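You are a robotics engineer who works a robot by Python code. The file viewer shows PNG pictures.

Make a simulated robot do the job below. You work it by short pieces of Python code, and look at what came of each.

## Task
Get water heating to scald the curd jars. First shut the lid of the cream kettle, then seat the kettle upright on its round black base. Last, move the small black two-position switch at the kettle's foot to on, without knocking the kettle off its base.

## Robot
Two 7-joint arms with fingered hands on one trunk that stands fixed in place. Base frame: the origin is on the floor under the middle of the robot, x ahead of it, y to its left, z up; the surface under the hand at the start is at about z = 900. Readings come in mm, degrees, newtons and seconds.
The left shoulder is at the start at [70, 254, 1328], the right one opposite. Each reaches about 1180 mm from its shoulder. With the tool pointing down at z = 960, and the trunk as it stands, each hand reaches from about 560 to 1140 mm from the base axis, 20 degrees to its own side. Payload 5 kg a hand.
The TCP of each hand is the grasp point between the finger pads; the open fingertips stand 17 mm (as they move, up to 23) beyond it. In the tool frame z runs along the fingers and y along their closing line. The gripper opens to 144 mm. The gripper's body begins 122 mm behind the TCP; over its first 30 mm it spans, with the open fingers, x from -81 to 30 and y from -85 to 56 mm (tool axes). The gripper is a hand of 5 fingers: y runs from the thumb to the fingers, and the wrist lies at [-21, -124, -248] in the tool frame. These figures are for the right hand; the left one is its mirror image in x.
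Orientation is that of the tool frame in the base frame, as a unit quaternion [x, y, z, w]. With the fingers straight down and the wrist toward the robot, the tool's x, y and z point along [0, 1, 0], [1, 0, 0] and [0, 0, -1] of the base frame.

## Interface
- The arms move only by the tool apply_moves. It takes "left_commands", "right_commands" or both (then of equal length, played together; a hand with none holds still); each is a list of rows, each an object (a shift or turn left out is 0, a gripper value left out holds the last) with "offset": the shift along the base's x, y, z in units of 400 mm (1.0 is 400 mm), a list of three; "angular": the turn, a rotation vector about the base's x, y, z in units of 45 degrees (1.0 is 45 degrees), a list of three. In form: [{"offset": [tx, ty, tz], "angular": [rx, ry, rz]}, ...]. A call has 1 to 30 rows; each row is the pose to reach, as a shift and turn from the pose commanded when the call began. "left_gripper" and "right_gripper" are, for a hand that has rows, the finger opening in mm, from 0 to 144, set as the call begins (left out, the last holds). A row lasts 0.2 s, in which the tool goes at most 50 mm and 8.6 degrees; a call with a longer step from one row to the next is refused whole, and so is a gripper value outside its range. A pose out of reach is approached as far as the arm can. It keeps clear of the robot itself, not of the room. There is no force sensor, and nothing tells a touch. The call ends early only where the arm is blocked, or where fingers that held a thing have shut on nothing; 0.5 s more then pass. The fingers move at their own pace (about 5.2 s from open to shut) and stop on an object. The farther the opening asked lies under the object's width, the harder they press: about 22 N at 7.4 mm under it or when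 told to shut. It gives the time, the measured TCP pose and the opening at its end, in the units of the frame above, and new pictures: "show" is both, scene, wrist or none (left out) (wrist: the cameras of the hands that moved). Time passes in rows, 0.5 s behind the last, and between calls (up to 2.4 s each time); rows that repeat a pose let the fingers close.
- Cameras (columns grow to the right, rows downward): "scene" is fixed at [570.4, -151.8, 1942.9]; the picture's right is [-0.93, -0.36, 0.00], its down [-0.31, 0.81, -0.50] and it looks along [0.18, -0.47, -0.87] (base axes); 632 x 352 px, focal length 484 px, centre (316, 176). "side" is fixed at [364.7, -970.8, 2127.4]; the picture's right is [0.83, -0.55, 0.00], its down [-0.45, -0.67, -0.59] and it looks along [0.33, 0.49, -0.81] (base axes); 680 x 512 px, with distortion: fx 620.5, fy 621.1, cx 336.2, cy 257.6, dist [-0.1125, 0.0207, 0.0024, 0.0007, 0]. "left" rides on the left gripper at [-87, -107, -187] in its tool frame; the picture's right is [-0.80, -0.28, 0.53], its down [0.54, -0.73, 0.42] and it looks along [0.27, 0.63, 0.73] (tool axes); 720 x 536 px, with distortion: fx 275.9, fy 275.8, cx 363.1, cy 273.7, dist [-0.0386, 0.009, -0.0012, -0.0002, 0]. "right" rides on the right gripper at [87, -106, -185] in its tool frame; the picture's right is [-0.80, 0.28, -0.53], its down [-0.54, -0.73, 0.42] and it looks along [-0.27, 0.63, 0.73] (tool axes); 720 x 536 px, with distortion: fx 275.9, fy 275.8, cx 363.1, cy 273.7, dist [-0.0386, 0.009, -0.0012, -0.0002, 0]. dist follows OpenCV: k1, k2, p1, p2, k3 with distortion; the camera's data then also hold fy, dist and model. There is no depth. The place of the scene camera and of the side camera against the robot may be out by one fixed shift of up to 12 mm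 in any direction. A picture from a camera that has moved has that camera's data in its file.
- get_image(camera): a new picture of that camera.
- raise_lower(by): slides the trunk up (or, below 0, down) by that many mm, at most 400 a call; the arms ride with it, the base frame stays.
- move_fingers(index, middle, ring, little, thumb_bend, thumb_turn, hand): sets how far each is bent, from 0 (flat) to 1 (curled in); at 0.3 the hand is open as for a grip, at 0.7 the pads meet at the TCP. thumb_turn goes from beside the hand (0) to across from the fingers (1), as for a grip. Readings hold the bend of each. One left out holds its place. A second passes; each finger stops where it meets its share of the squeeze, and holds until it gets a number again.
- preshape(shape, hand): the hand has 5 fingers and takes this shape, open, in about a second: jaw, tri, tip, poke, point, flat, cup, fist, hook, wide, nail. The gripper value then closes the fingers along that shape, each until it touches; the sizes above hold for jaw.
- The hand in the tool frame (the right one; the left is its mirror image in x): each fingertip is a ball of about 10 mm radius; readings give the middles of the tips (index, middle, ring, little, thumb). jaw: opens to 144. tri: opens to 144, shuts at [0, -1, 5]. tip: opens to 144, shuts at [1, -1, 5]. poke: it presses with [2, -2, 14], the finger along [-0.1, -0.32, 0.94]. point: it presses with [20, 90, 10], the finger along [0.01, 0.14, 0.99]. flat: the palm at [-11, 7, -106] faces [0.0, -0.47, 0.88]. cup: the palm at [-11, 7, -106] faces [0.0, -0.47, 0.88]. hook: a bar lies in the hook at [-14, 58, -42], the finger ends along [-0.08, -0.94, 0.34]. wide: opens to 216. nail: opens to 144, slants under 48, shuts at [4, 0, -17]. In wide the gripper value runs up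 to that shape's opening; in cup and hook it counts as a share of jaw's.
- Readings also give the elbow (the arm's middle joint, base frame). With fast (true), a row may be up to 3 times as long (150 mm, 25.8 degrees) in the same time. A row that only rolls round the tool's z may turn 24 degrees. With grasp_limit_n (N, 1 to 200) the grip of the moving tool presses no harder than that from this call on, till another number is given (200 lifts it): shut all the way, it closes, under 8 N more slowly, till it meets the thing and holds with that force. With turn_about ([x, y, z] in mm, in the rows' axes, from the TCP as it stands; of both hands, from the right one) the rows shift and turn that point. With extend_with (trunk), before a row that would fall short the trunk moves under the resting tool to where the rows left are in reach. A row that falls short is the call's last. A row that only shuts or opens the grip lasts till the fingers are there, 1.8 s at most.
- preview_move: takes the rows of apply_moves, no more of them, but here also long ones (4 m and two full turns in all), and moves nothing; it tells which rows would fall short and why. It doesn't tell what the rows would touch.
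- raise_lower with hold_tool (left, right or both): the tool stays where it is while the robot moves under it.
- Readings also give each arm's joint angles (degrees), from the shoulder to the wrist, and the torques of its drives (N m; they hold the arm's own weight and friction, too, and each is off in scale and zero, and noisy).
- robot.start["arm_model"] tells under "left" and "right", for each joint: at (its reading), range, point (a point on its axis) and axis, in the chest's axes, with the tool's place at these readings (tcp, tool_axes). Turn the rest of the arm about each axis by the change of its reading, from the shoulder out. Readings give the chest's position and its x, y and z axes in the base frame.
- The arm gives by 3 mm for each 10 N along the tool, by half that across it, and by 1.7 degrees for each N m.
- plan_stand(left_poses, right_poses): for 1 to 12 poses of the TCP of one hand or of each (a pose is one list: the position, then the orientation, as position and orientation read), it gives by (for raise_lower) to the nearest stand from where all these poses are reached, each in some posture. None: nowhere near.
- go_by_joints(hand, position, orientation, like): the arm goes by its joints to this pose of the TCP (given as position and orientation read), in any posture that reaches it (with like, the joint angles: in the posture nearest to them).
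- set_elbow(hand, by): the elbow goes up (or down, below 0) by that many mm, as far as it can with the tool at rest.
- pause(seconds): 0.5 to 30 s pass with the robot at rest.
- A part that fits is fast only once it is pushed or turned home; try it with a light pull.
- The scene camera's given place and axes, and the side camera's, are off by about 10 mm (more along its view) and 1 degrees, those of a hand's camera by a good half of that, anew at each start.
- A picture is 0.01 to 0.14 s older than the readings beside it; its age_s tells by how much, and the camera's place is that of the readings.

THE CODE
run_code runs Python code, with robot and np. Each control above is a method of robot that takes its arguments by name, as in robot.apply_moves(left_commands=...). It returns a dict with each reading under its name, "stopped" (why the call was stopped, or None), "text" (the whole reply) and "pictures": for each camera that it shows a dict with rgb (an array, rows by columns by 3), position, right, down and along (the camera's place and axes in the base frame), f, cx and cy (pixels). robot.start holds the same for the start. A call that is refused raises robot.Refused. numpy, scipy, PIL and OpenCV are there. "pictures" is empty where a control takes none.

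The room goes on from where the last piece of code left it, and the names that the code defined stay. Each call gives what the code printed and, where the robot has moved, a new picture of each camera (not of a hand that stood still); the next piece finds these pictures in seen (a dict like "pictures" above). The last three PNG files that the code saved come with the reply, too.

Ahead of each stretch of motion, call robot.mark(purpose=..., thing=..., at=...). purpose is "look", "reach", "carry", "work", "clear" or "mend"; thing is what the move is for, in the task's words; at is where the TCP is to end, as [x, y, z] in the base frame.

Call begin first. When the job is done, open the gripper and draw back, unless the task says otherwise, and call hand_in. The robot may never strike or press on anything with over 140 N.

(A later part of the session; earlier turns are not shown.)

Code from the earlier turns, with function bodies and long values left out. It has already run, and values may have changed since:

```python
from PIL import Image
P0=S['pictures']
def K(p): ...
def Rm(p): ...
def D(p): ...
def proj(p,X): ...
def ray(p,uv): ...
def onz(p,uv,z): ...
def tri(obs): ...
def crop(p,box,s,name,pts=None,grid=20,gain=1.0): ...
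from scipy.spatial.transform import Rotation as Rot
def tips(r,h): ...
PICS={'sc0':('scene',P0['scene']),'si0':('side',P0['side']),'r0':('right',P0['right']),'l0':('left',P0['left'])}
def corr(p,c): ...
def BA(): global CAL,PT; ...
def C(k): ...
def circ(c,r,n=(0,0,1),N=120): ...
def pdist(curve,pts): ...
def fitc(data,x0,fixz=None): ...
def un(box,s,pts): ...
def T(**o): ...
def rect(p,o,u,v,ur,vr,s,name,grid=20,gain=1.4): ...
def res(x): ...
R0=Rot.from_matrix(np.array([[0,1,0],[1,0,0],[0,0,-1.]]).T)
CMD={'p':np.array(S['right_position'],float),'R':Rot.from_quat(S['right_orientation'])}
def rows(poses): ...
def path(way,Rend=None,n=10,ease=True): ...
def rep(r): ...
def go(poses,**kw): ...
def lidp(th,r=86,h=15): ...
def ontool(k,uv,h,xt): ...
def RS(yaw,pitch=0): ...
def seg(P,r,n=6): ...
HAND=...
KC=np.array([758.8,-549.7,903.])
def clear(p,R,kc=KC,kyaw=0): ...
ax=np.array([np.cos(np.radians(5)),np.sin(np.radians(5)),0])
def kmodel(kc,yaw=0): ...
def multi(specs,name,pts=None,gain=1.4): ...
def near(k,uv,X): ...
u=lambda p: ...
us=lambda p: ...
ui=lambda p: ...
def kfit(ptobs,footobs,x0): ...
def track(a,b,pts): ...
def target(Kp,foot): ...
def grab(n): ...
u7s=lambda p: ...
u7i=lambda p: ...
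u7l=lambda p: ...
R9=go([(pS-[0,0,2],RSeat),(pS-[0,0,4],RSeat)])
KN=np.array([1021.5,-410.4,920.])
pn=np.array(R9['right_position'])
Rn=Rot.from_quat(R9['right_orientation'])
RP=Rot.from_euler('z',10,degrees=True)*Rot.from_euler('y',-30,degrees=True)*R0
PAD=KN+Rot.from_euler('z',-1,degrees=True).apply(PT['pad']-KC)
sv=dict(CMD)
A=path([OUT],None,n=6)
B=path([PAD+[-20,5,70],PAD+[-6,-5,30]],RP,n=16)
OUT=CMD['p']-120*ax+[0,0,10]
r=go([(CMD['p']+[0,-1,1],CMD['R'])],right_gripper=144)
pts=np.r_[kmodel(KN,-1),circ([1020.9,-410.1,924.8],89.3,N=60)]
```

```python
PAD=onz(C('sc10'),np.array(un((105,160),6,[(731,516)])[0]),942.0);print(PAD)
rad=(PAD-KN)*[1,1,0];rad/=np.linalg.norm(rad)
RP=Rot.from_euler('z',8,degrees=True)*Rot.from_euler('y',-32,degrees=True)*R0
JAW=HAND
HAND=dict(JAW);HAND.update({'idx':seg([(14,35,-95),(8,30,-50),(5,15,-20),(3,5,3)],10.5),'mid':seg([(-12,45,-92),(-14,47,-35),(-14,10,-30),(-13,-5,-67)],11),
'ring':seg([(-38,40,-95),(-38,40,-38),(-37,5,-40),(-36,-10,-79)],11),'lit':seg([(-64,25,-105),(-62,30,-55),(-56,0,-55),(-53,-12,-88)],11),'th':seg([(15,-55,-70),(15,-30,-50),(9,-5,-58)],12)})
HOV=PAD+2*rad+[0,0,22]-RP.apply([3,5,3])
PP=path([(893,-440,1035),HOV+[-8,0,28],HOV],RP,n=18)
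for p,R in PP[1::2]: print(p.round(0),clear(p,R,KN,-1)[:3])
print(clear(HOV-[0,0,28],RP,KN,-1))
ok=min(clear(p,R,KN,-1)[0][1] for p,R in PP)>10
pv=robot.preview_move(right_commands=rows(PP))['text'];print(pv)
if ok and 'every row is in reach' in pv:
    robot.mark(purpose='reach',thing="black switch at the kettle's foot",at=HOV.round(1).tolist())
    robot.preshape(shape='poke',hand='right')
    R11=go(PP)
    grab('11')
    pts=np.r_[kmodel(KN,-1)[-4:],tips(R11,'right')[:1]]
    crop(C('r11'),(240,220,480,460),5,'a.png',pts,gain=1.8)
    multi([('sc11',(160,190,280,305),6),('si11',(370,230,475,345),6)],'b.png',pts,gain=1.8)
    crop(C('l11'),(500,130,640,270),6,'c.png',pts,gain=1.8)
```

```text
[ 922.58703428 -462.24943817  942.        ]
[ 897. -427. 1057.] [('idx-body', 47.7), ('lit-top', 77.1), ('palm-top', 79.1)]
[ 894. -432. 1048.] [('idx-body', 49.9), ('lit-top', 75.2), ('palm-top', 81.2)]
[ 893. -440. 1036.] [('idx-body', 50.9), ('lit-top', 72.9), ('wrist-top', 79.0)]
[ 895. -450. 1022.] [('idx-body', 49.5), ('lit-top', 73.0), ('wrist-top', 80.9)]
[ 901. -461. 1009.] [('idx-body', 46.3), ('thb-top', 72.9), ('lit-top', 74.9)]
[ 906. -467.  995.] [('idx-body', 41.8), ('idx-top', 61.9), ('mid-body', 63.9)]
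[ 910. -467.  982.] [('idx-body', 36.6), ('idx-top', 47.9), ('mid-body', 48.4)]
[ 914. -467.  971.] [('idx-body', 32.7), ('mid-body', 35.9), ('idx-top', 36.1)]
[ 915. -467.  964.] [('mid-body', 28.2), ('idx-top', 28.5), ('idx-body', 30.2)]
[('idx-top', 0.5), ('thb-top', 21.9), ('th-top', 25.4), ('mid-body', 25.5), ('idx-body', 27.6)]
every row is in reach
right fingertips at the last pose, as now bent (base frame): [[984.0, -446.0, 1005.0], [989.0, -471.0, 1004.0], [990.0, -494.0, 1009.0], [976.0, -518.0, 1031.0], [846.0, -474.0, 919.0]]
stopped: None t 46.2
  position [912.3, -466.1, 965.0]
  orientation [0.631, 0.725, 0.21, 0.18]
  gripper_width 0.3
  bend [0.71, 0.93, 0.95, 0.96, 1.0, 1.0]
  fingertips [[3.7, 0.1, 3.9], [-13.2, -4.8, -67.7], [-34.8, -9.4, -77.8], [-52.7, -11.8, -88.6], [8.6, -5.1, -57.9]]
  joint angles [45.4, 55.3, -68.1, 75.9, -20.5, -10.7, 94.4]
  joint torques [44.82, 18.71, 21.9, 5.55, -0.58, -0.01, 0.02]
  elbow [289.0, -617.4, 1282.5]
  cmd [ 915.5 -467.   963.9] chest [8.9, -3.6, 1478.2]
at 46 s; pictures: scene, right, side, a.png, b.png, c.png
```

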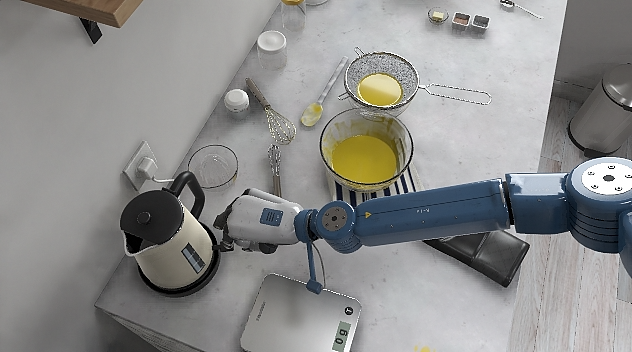

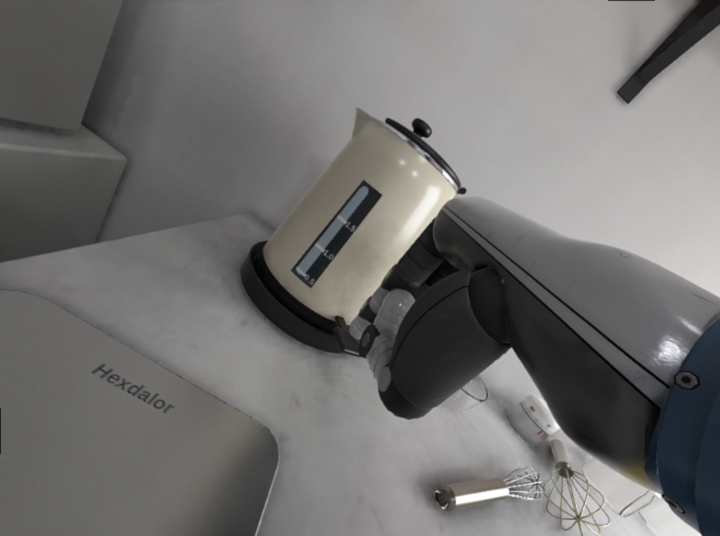

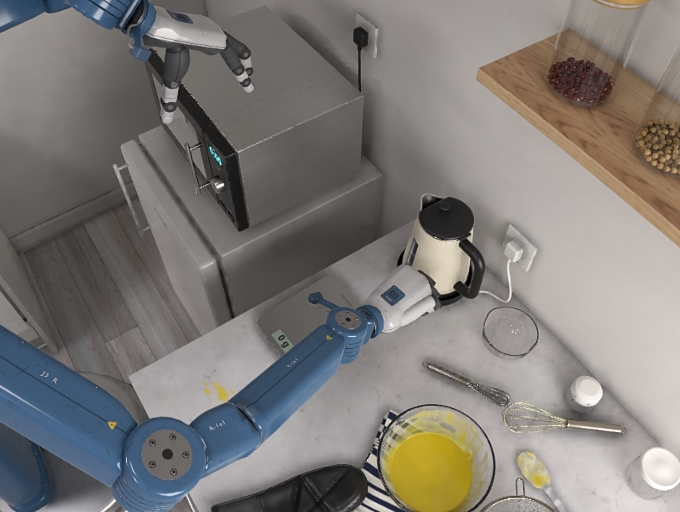

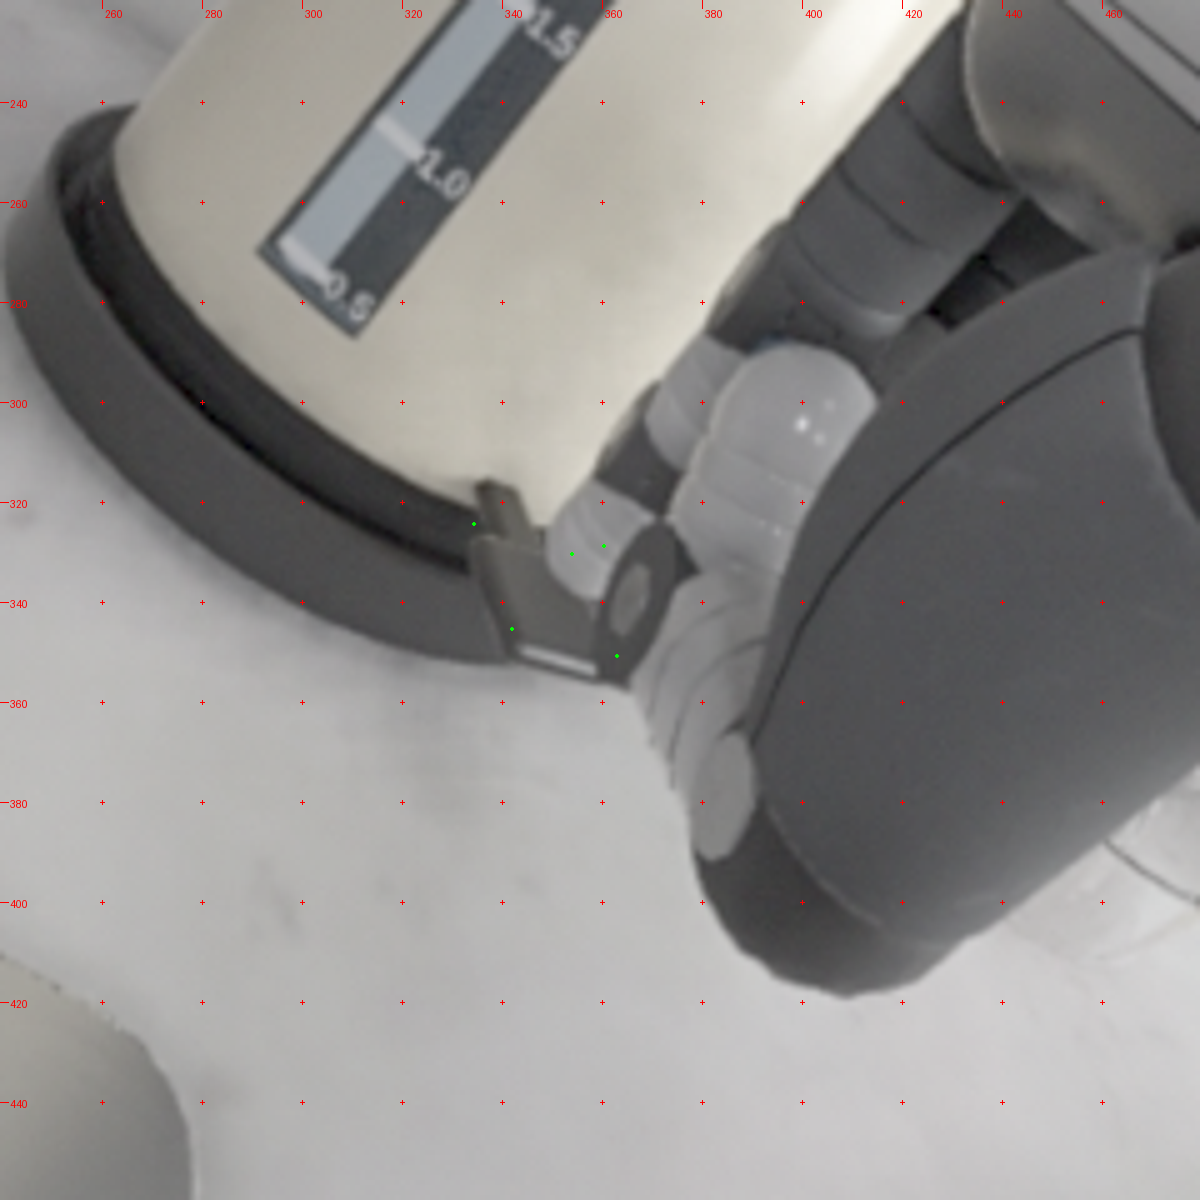

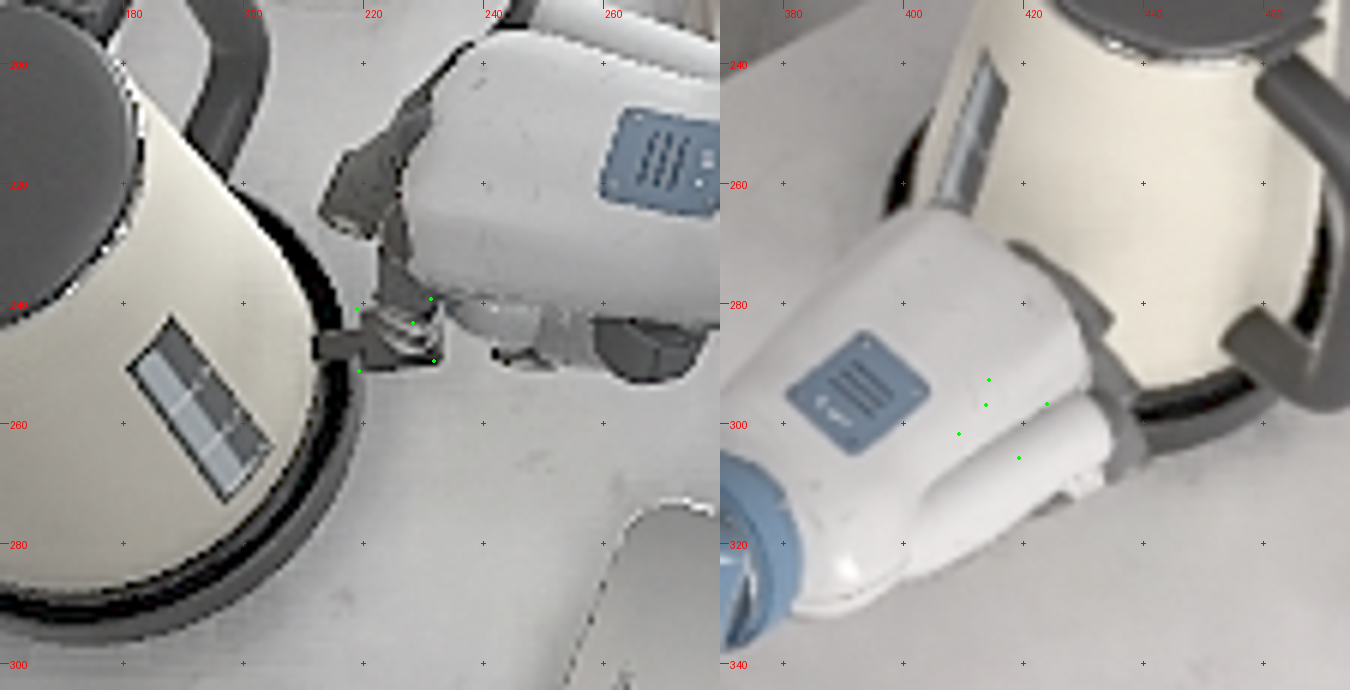

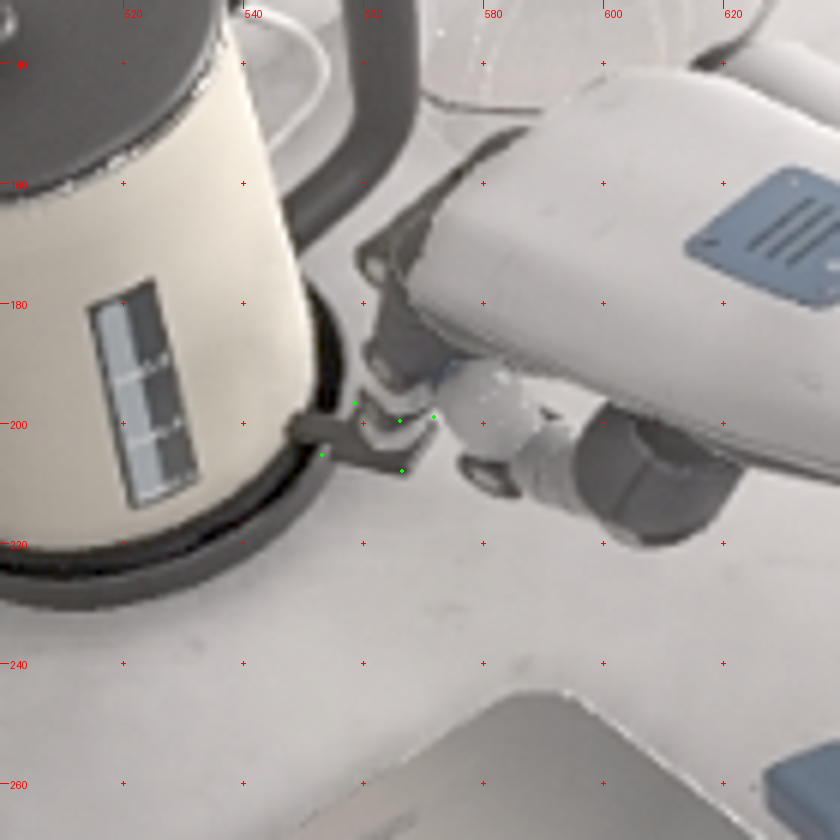

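```python
b=tips(R11,'right')[0];print(b)
pc=CMD['p']+(np.array([920,-463.5,952])-b)
robot.mark(purpose='work',thing="black switch at the kettle's foot",at=(pc-[0,0,9]).round(1).tolist())
R12=go([((CMD['p']+pc)/2+[0,0,2.5],RP),(pc+[0,0,4],RP),(pc+[0,0,0],RP),(pc-[0,0,3],RP),(pc-[0,0,6],RP),(pc-[0,0,9],RP)])
print(tips(R12,'right')[0])
grab('12')
pts=np.r_[kmodel(KN,-1)[-4:],tips(R12,'right')[:1]]
crop(C('r12'),(240,220,480,460),5,'a.png',pts,gain=1.8)
multi([('sc12',(160,190,280,305),6),('l12',(500,130,640,270),5)],'b.png',pts,gain=1.8)
```

```text
[ 913.92004287 -462.12290005  961.76454994]
stopped: None t 48.0
  position [920.7, -467.5, 946.9]
  orientation [0.63, 0.726, 0.209, 0.179]
  gripper_width 0.3
  bend [0.71, 0.93, 0.95, 0.96, 1.0, 1.0]
  fingertips [[3.7, 0.1, 3.9], [-13.2, -4.8, -67.7], [-34.8, -9.4, -77.8], [-52.7, -11.8, -88.6], [8.6, -5.1, -57.9]]
  joint angles [43.2, 52.7, -64.9, 72.1, -22.6, -8.5, 94.0]
  joint torques [44.71, 19.45, 21.04, 6.21, -0.42, -0.13, -0.05]
  elbow [293.2, -606.0, 1263.2]
  cmd [ 921.5 -468.3  945.1] chest [9.1, -3.5, 1478.2]
[ 922.30042513 -463.52157231  943.65642904]
at 48 s; pictures: scene, right, side, a.png, b.png
```

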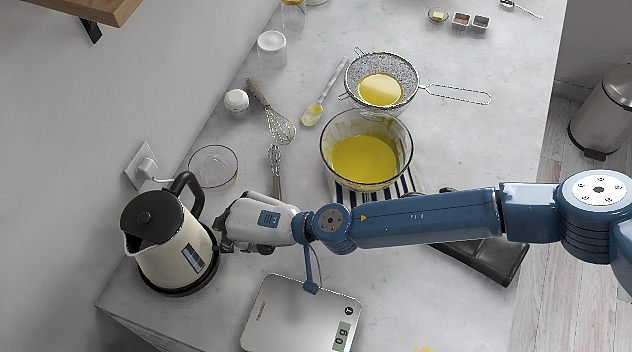

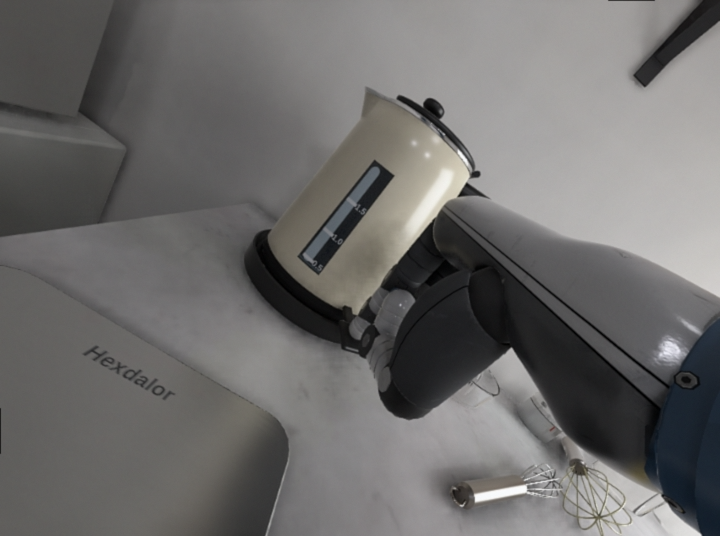

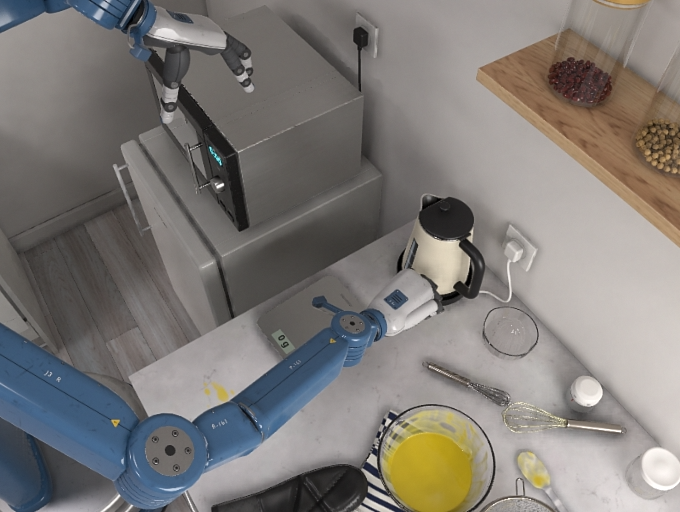

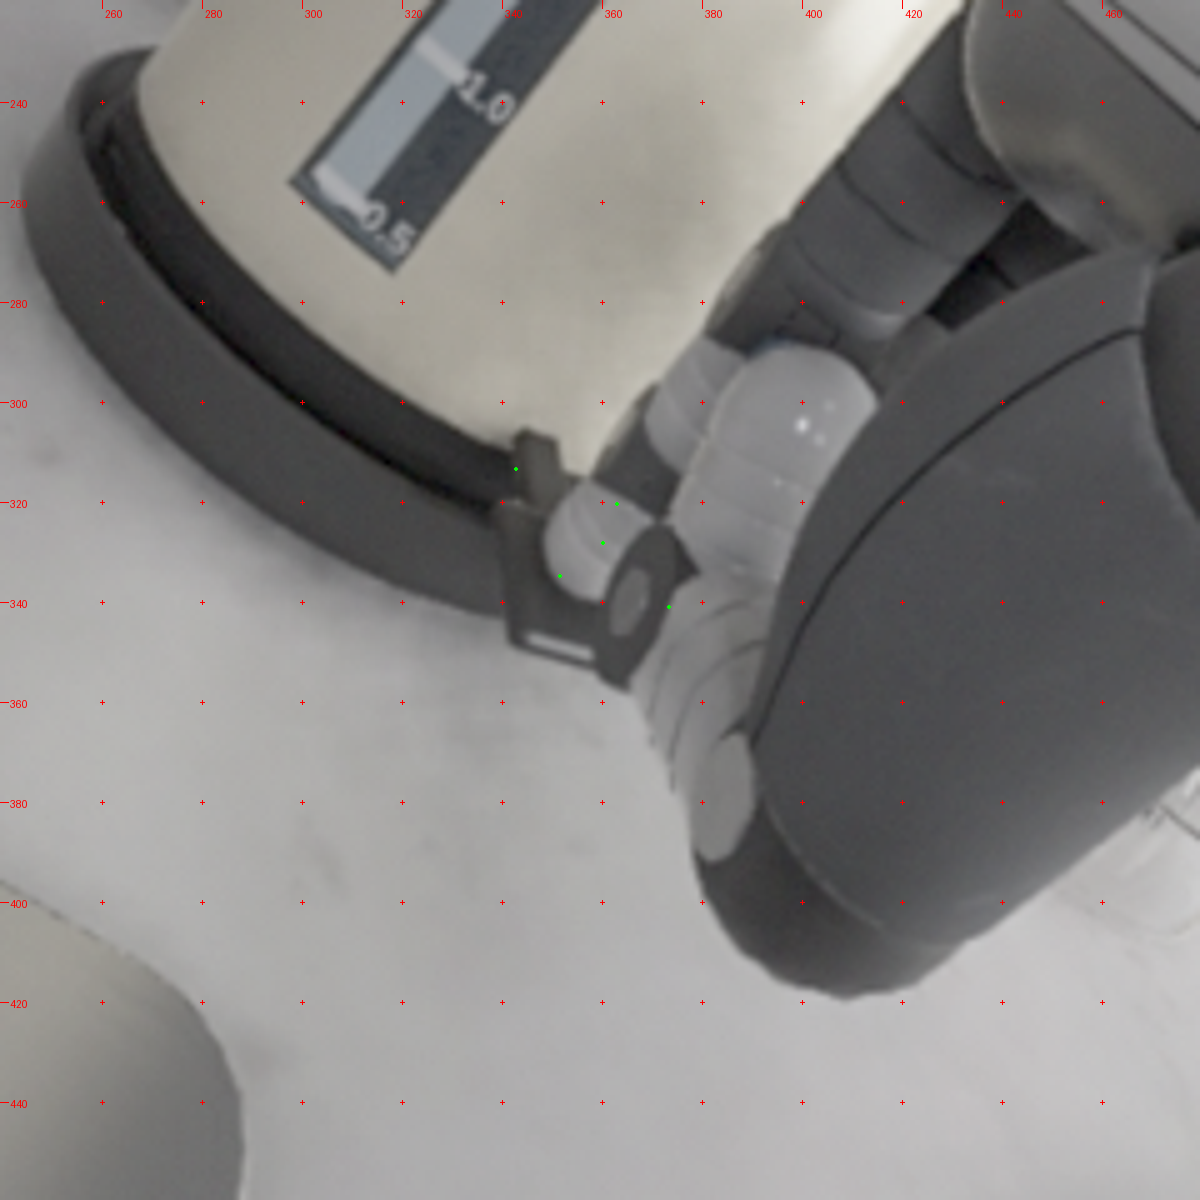

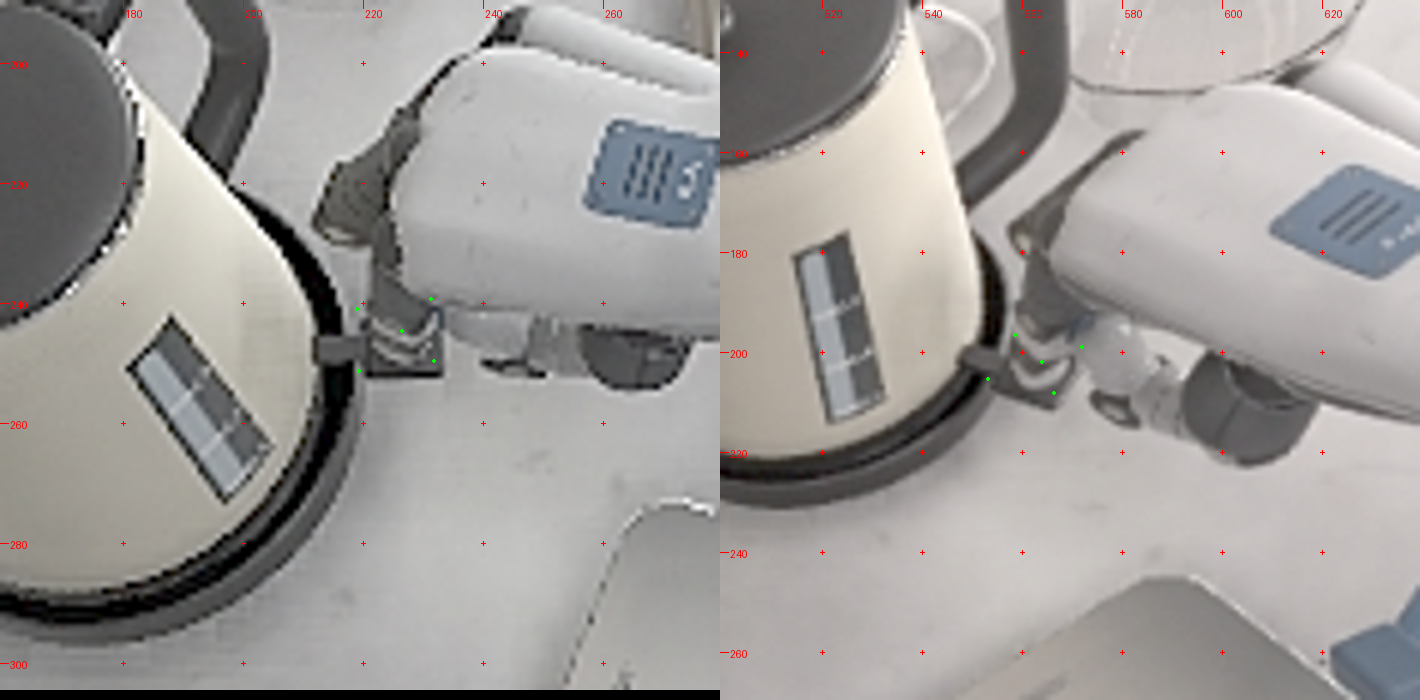

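```python
robot.mark(purpose='work',thing="black switch at the kettle's foot",at=(pc-[0,0,14]).round(1).tolist())
R13=go([(pc-[0,0,11.5],RP),(pc-[0,0,14],RP)])
print(tips(R13,'right')[0])
grab('13')
pts=np.r_[kmodel(KN,-1)[-4:],tips(R13,'right')[:1]]
crop(C('r13'),(280,260,420,400),6,'a.png',pts,gain=1.5)
multi([('sc13',(160,190,280,305),6),('l13',(500,130,640,270),5)],'b.png',pts,gain=1.8)
```

```text
stopped: None t 48.9
  position [919.8, -466.2, 944.0]
  orientation [0.629, 0.726, 0.211, 0.181]
  gripper_width 0.3
  bend [0.71, 0.93, 0.95, 0.96, 1.0, 1.0]
  fingertips [[3.7, 0.1, 3.9], [-13.2, -4.8, -67.7], [-34.8, -9.4, -77.8], [-52.7, -11.8, -88.6], [8.6, -5.1, -57.9]]
  joint angles [42.4, 52.2, -63.8, 71.6, -23.2, -8.1, 93.9]
  joint torques [40.8, 18.09, 17.68, 4.79, -0.33, -0.24, -0.11]
  elbow [290.3, -605.6, 1257.4]
  cmd [ 921.5 -468.3  940.1] chest [8.4, -3.9, 1478.9]
[ 921.41404771 -462.21934692  940.76592347]
at 49 s; pictures: scene, side, a.png, b.png
```

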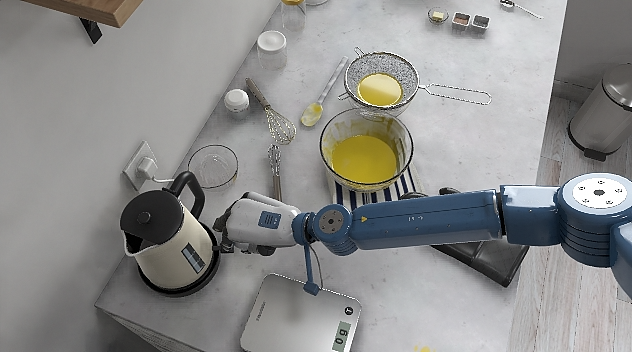

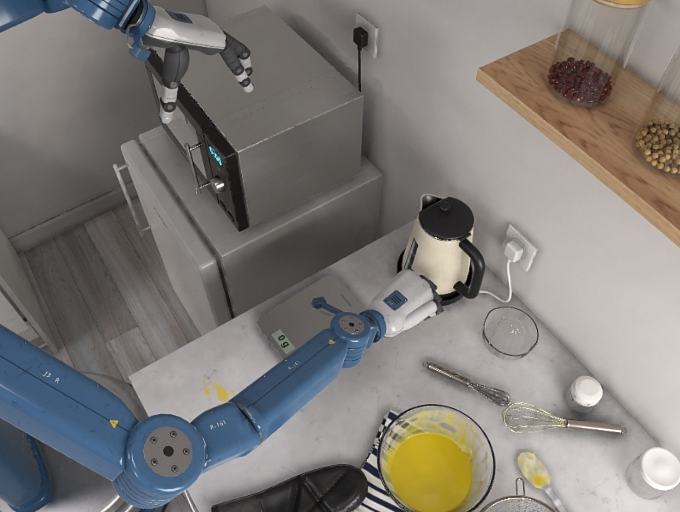

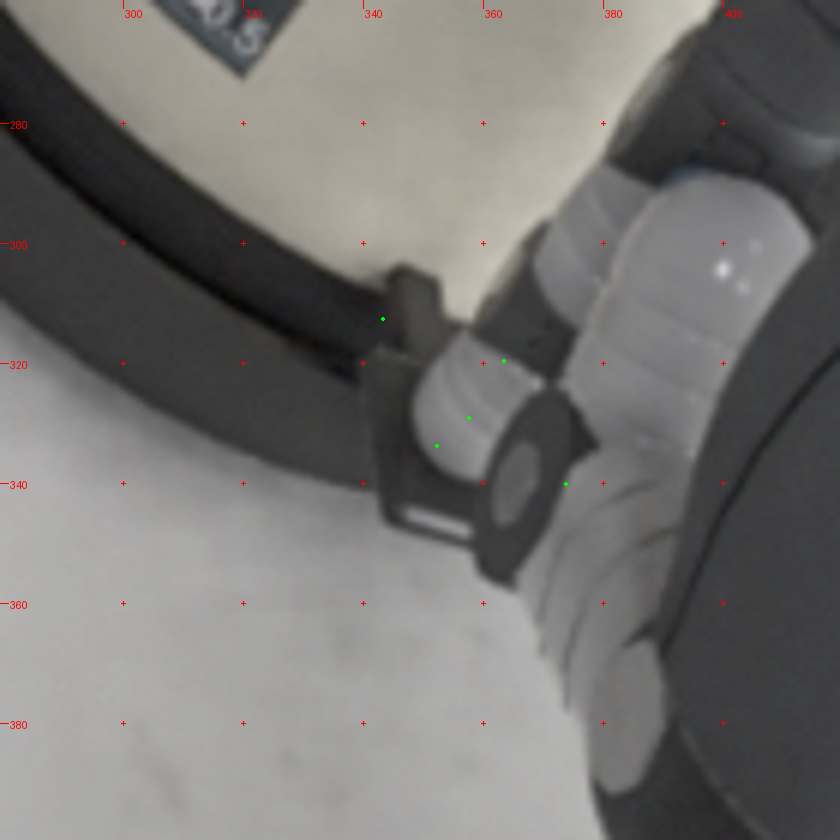

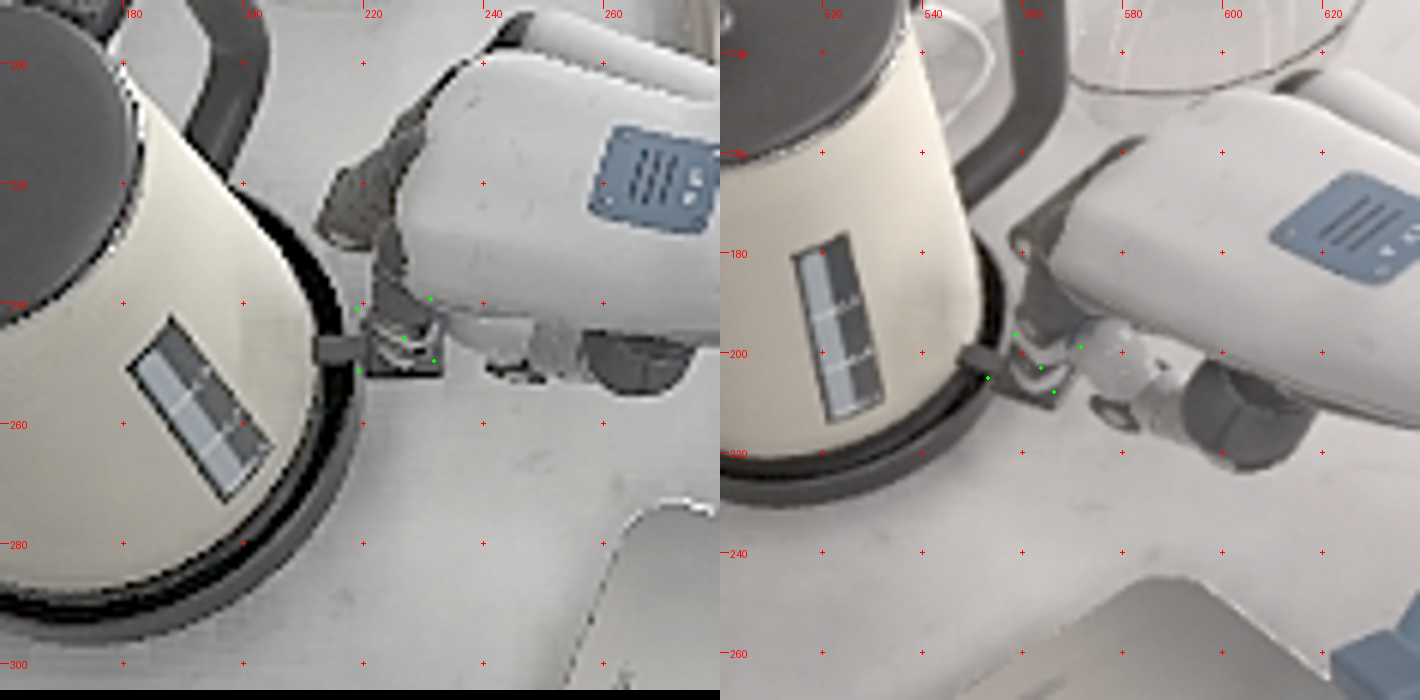

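```python
END=np.array([815,-480,1055.])
robot.mark(purpose='clear',thing="black switch at the kettle's foot",at=END.tolist())
p0=CMD['p'].copy()
R14=go(path([p0+[-6,-1,28],END],RP,n=8))
grab('14')
pts=kmodel(KN,-1)[-4:]
uv=proj(C('r14'),PAD)[0].astype(int)
crop(C('r14'),(uv[0]-90,uv[1]-150,uv[0]+110,uv[1]+40),6,'a.png',pts,gain=1.4)
multi([('sc10',(190,220,250,280),8),('sc14',(190,220,250,280),8),('sc13',(190,220,250,280),8)],'b.png',pts,gain=1.5)
multi([('si9',(395,270,450,325),8),('si14',(395,270,450,325),8),('l14',(530,175,590,230),8)],'c.png',pts,gain=1.5)
```

```text
stopped: None t 51.0
  position [812.9, -477.7, 1054.9]
  orientation [0.631, 0.725, 0.209, 0.181]
  gripper_width 0.3
  bend [0.71, 0.93, 0.95, 0.96, 1.0, 1.0]
  fingertips [[4.9, -0.3, 4.0], [-13.2, -4.8, -67.7], [-34.8, -9.4, -77.8], [-52.7, -11.8, -88.6], [8.6, -5.1, -57.9]]
  joint angles [48.4, 72.2, -73.7, 99.1, -14.3, -18.8, 95.1]
  joint torques [36.33, 19.96, 24.11, 4.03, -1.16, -0.11, -0.01]
  elbow [209.6, -689.7, 1367.9]
  cmd [ 815. -480. 1055.] chest [8.1, -4.0, 1479.1]
at 51 s; pictures: scene, right, side, a.png, b.png, c.png
```

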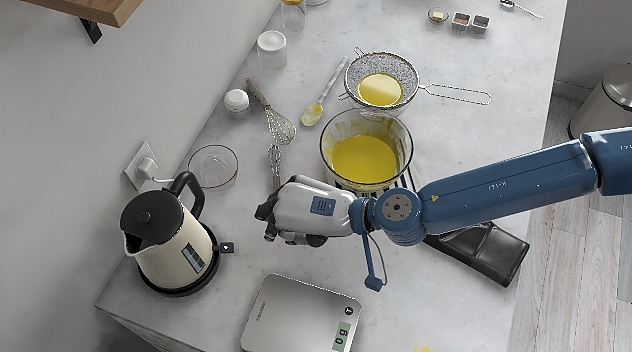

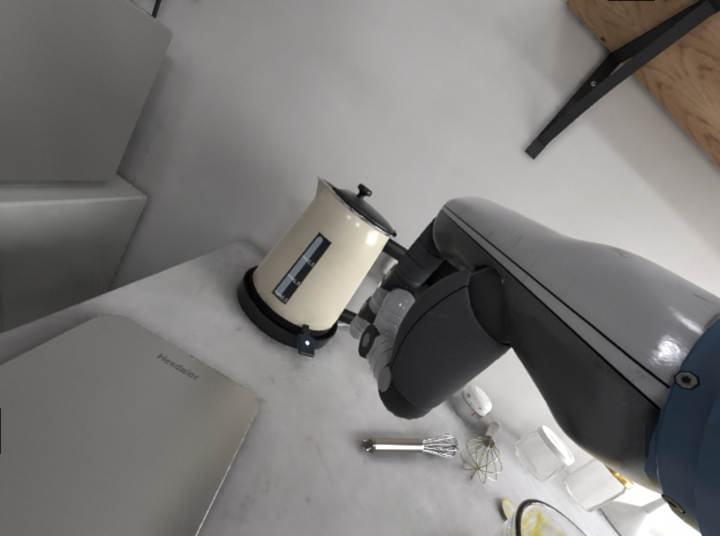

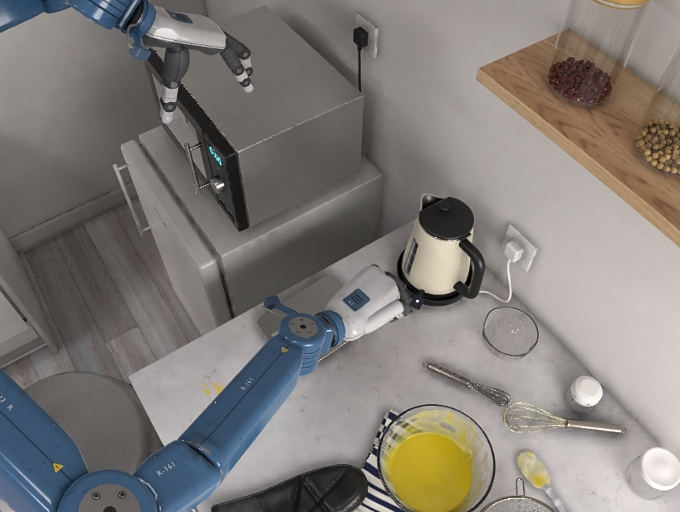

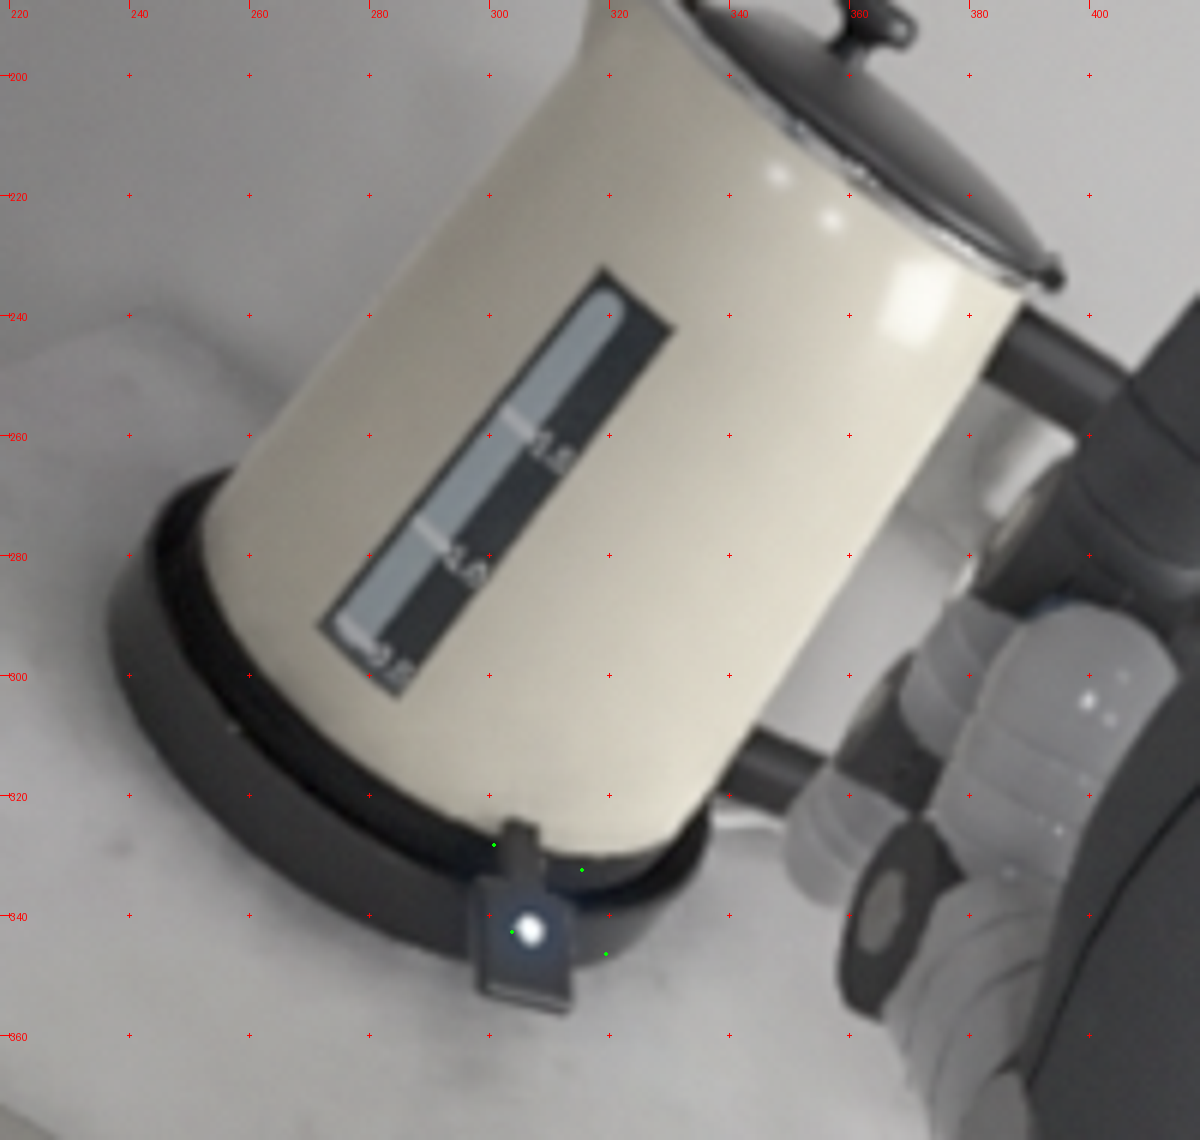

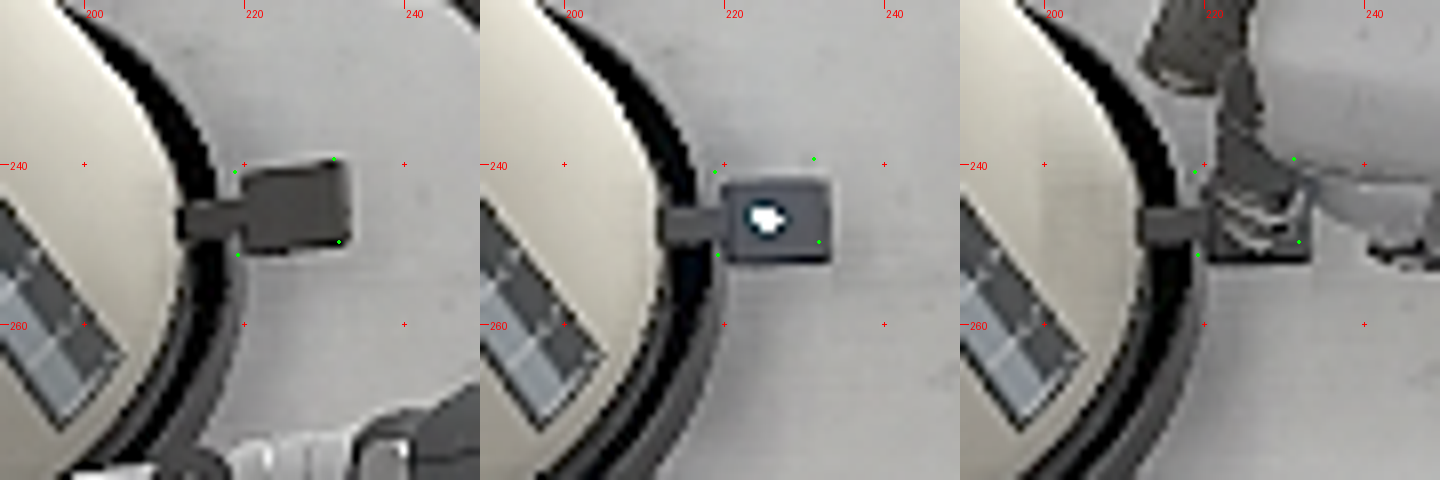

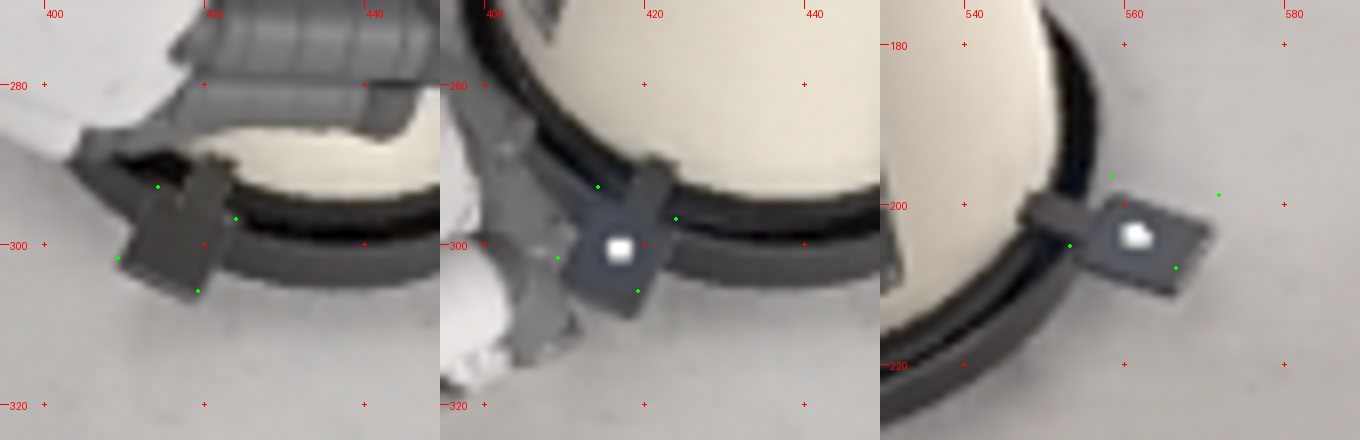

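```python
END=np.array([730,-490,1150.])
robot.mark(purpose='clear',thing='cream kettle',at=END.tolist())
robot.preshape(shape='jaw',hand='right')
R15=go(path([END],RP,n=7),right_gripper=144)
grab('15')
a=np.abs(PICS['sc15'][1]['rgb'].astype(int)-P0['scene']['rgb']).astype(np.uint8)
Image.fromarray(np.vstack([PICS['sc15'][1]['rgb'],a])).resize((1264,1408)).save('a.png')
```

```text
stopped: None t 54.7
  position [728.3, -489.1, 1153.2]
  orientation [0.63, 0.726, 0.209, 0.179]
  gripper_width 143.2
  bend [0.32, 0.3, 0.3, 0.31, 0.31, 0.97]
  fingertips [[7.8, 75.6, 5.5], [-16.3, 82.2, 6.1], [-39.3, 83.0, -0.6], [-60.5, 77.6, -25.8], [0.1, -82.7, 2.8]]
  joint angles [54.5, 86.7, -76.9, 115.9, -3.9, -21.6, 89.8]
  joint torques [26.68, 17.63, 24.23, 2.53, -1.52, 0.07, 0.0]
  elbow [126.9, -720.7, 1449.4]
  cmd [ 730. -490. 1150.] chest [7.7, -3.7, 1478.2]
at 55 s; pictures: scene, right, side, a.png
```

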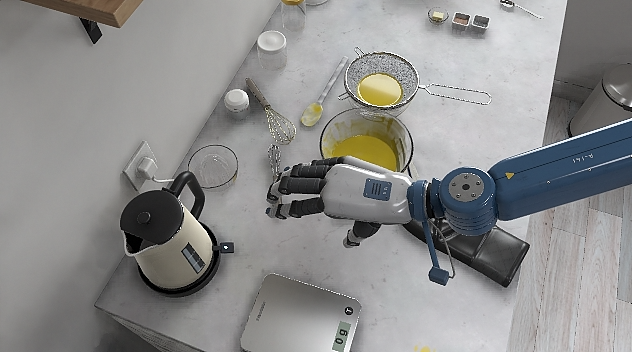

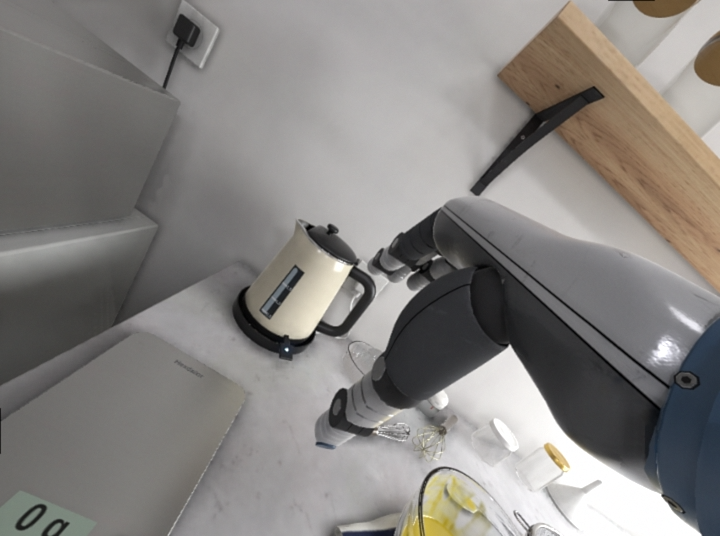

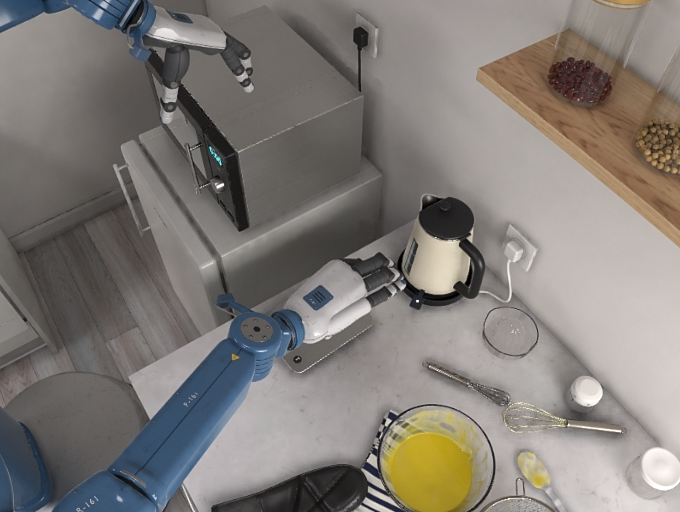

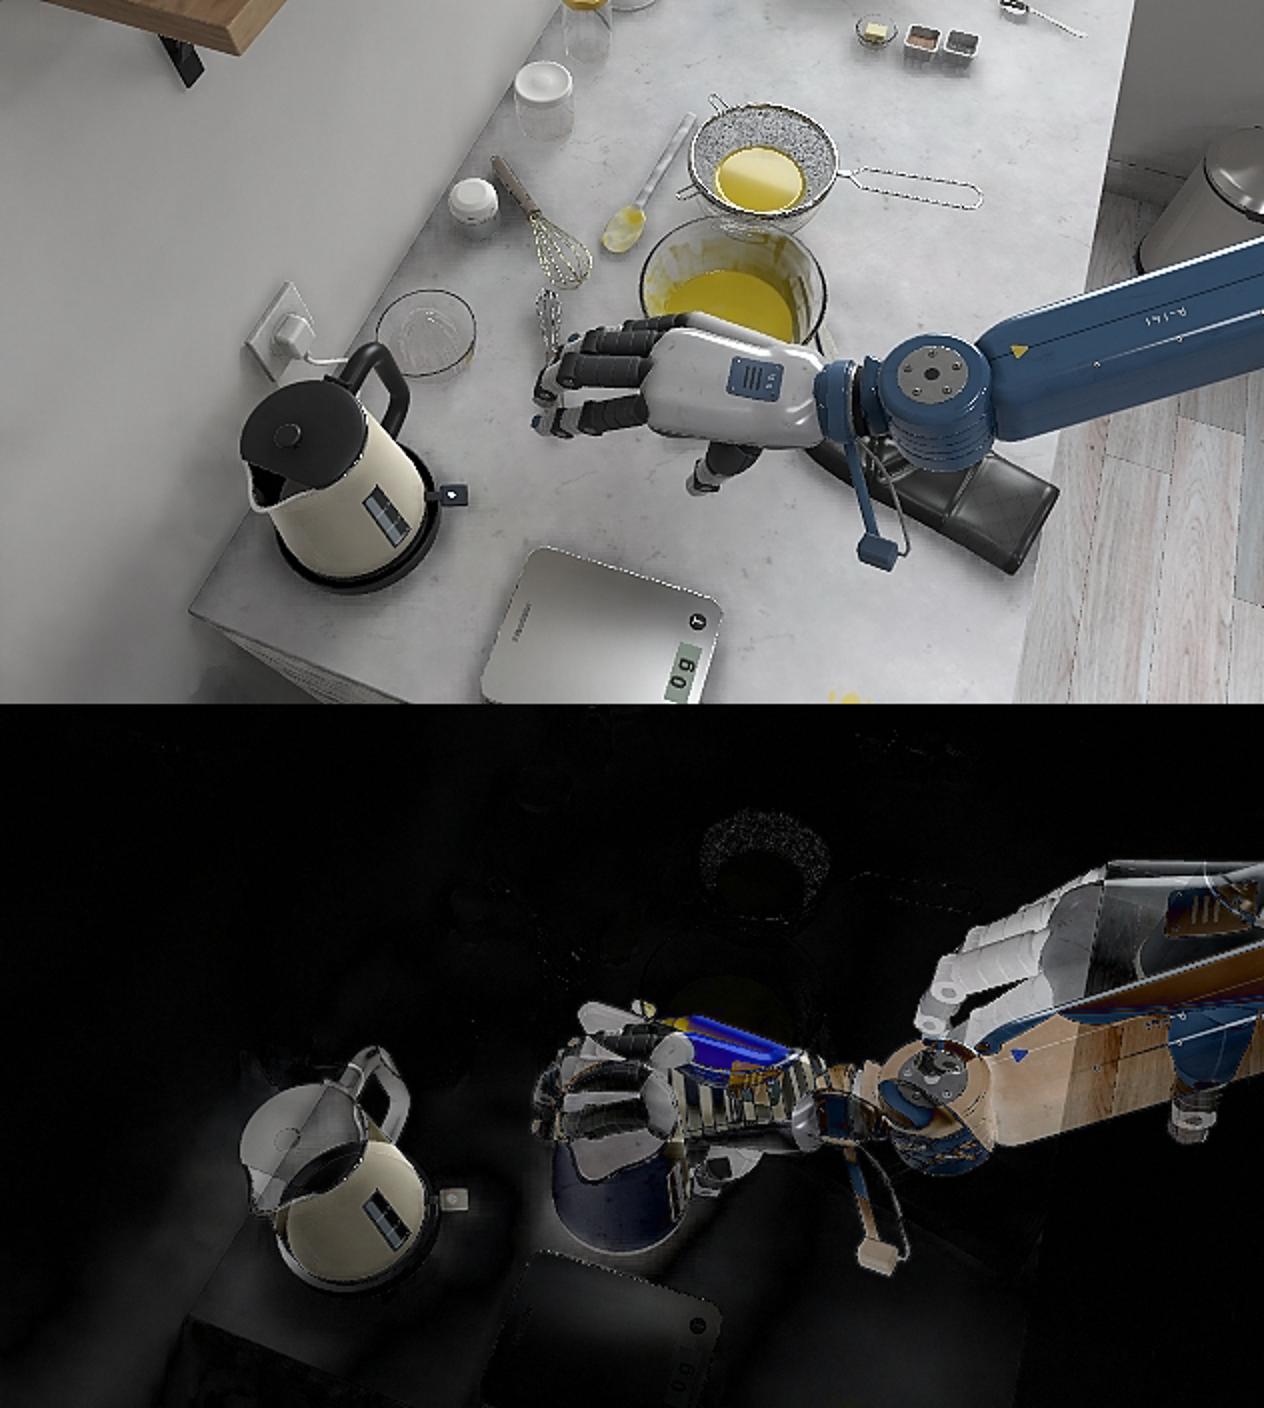

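Request:
hand_in()

```text
Handed in.
```

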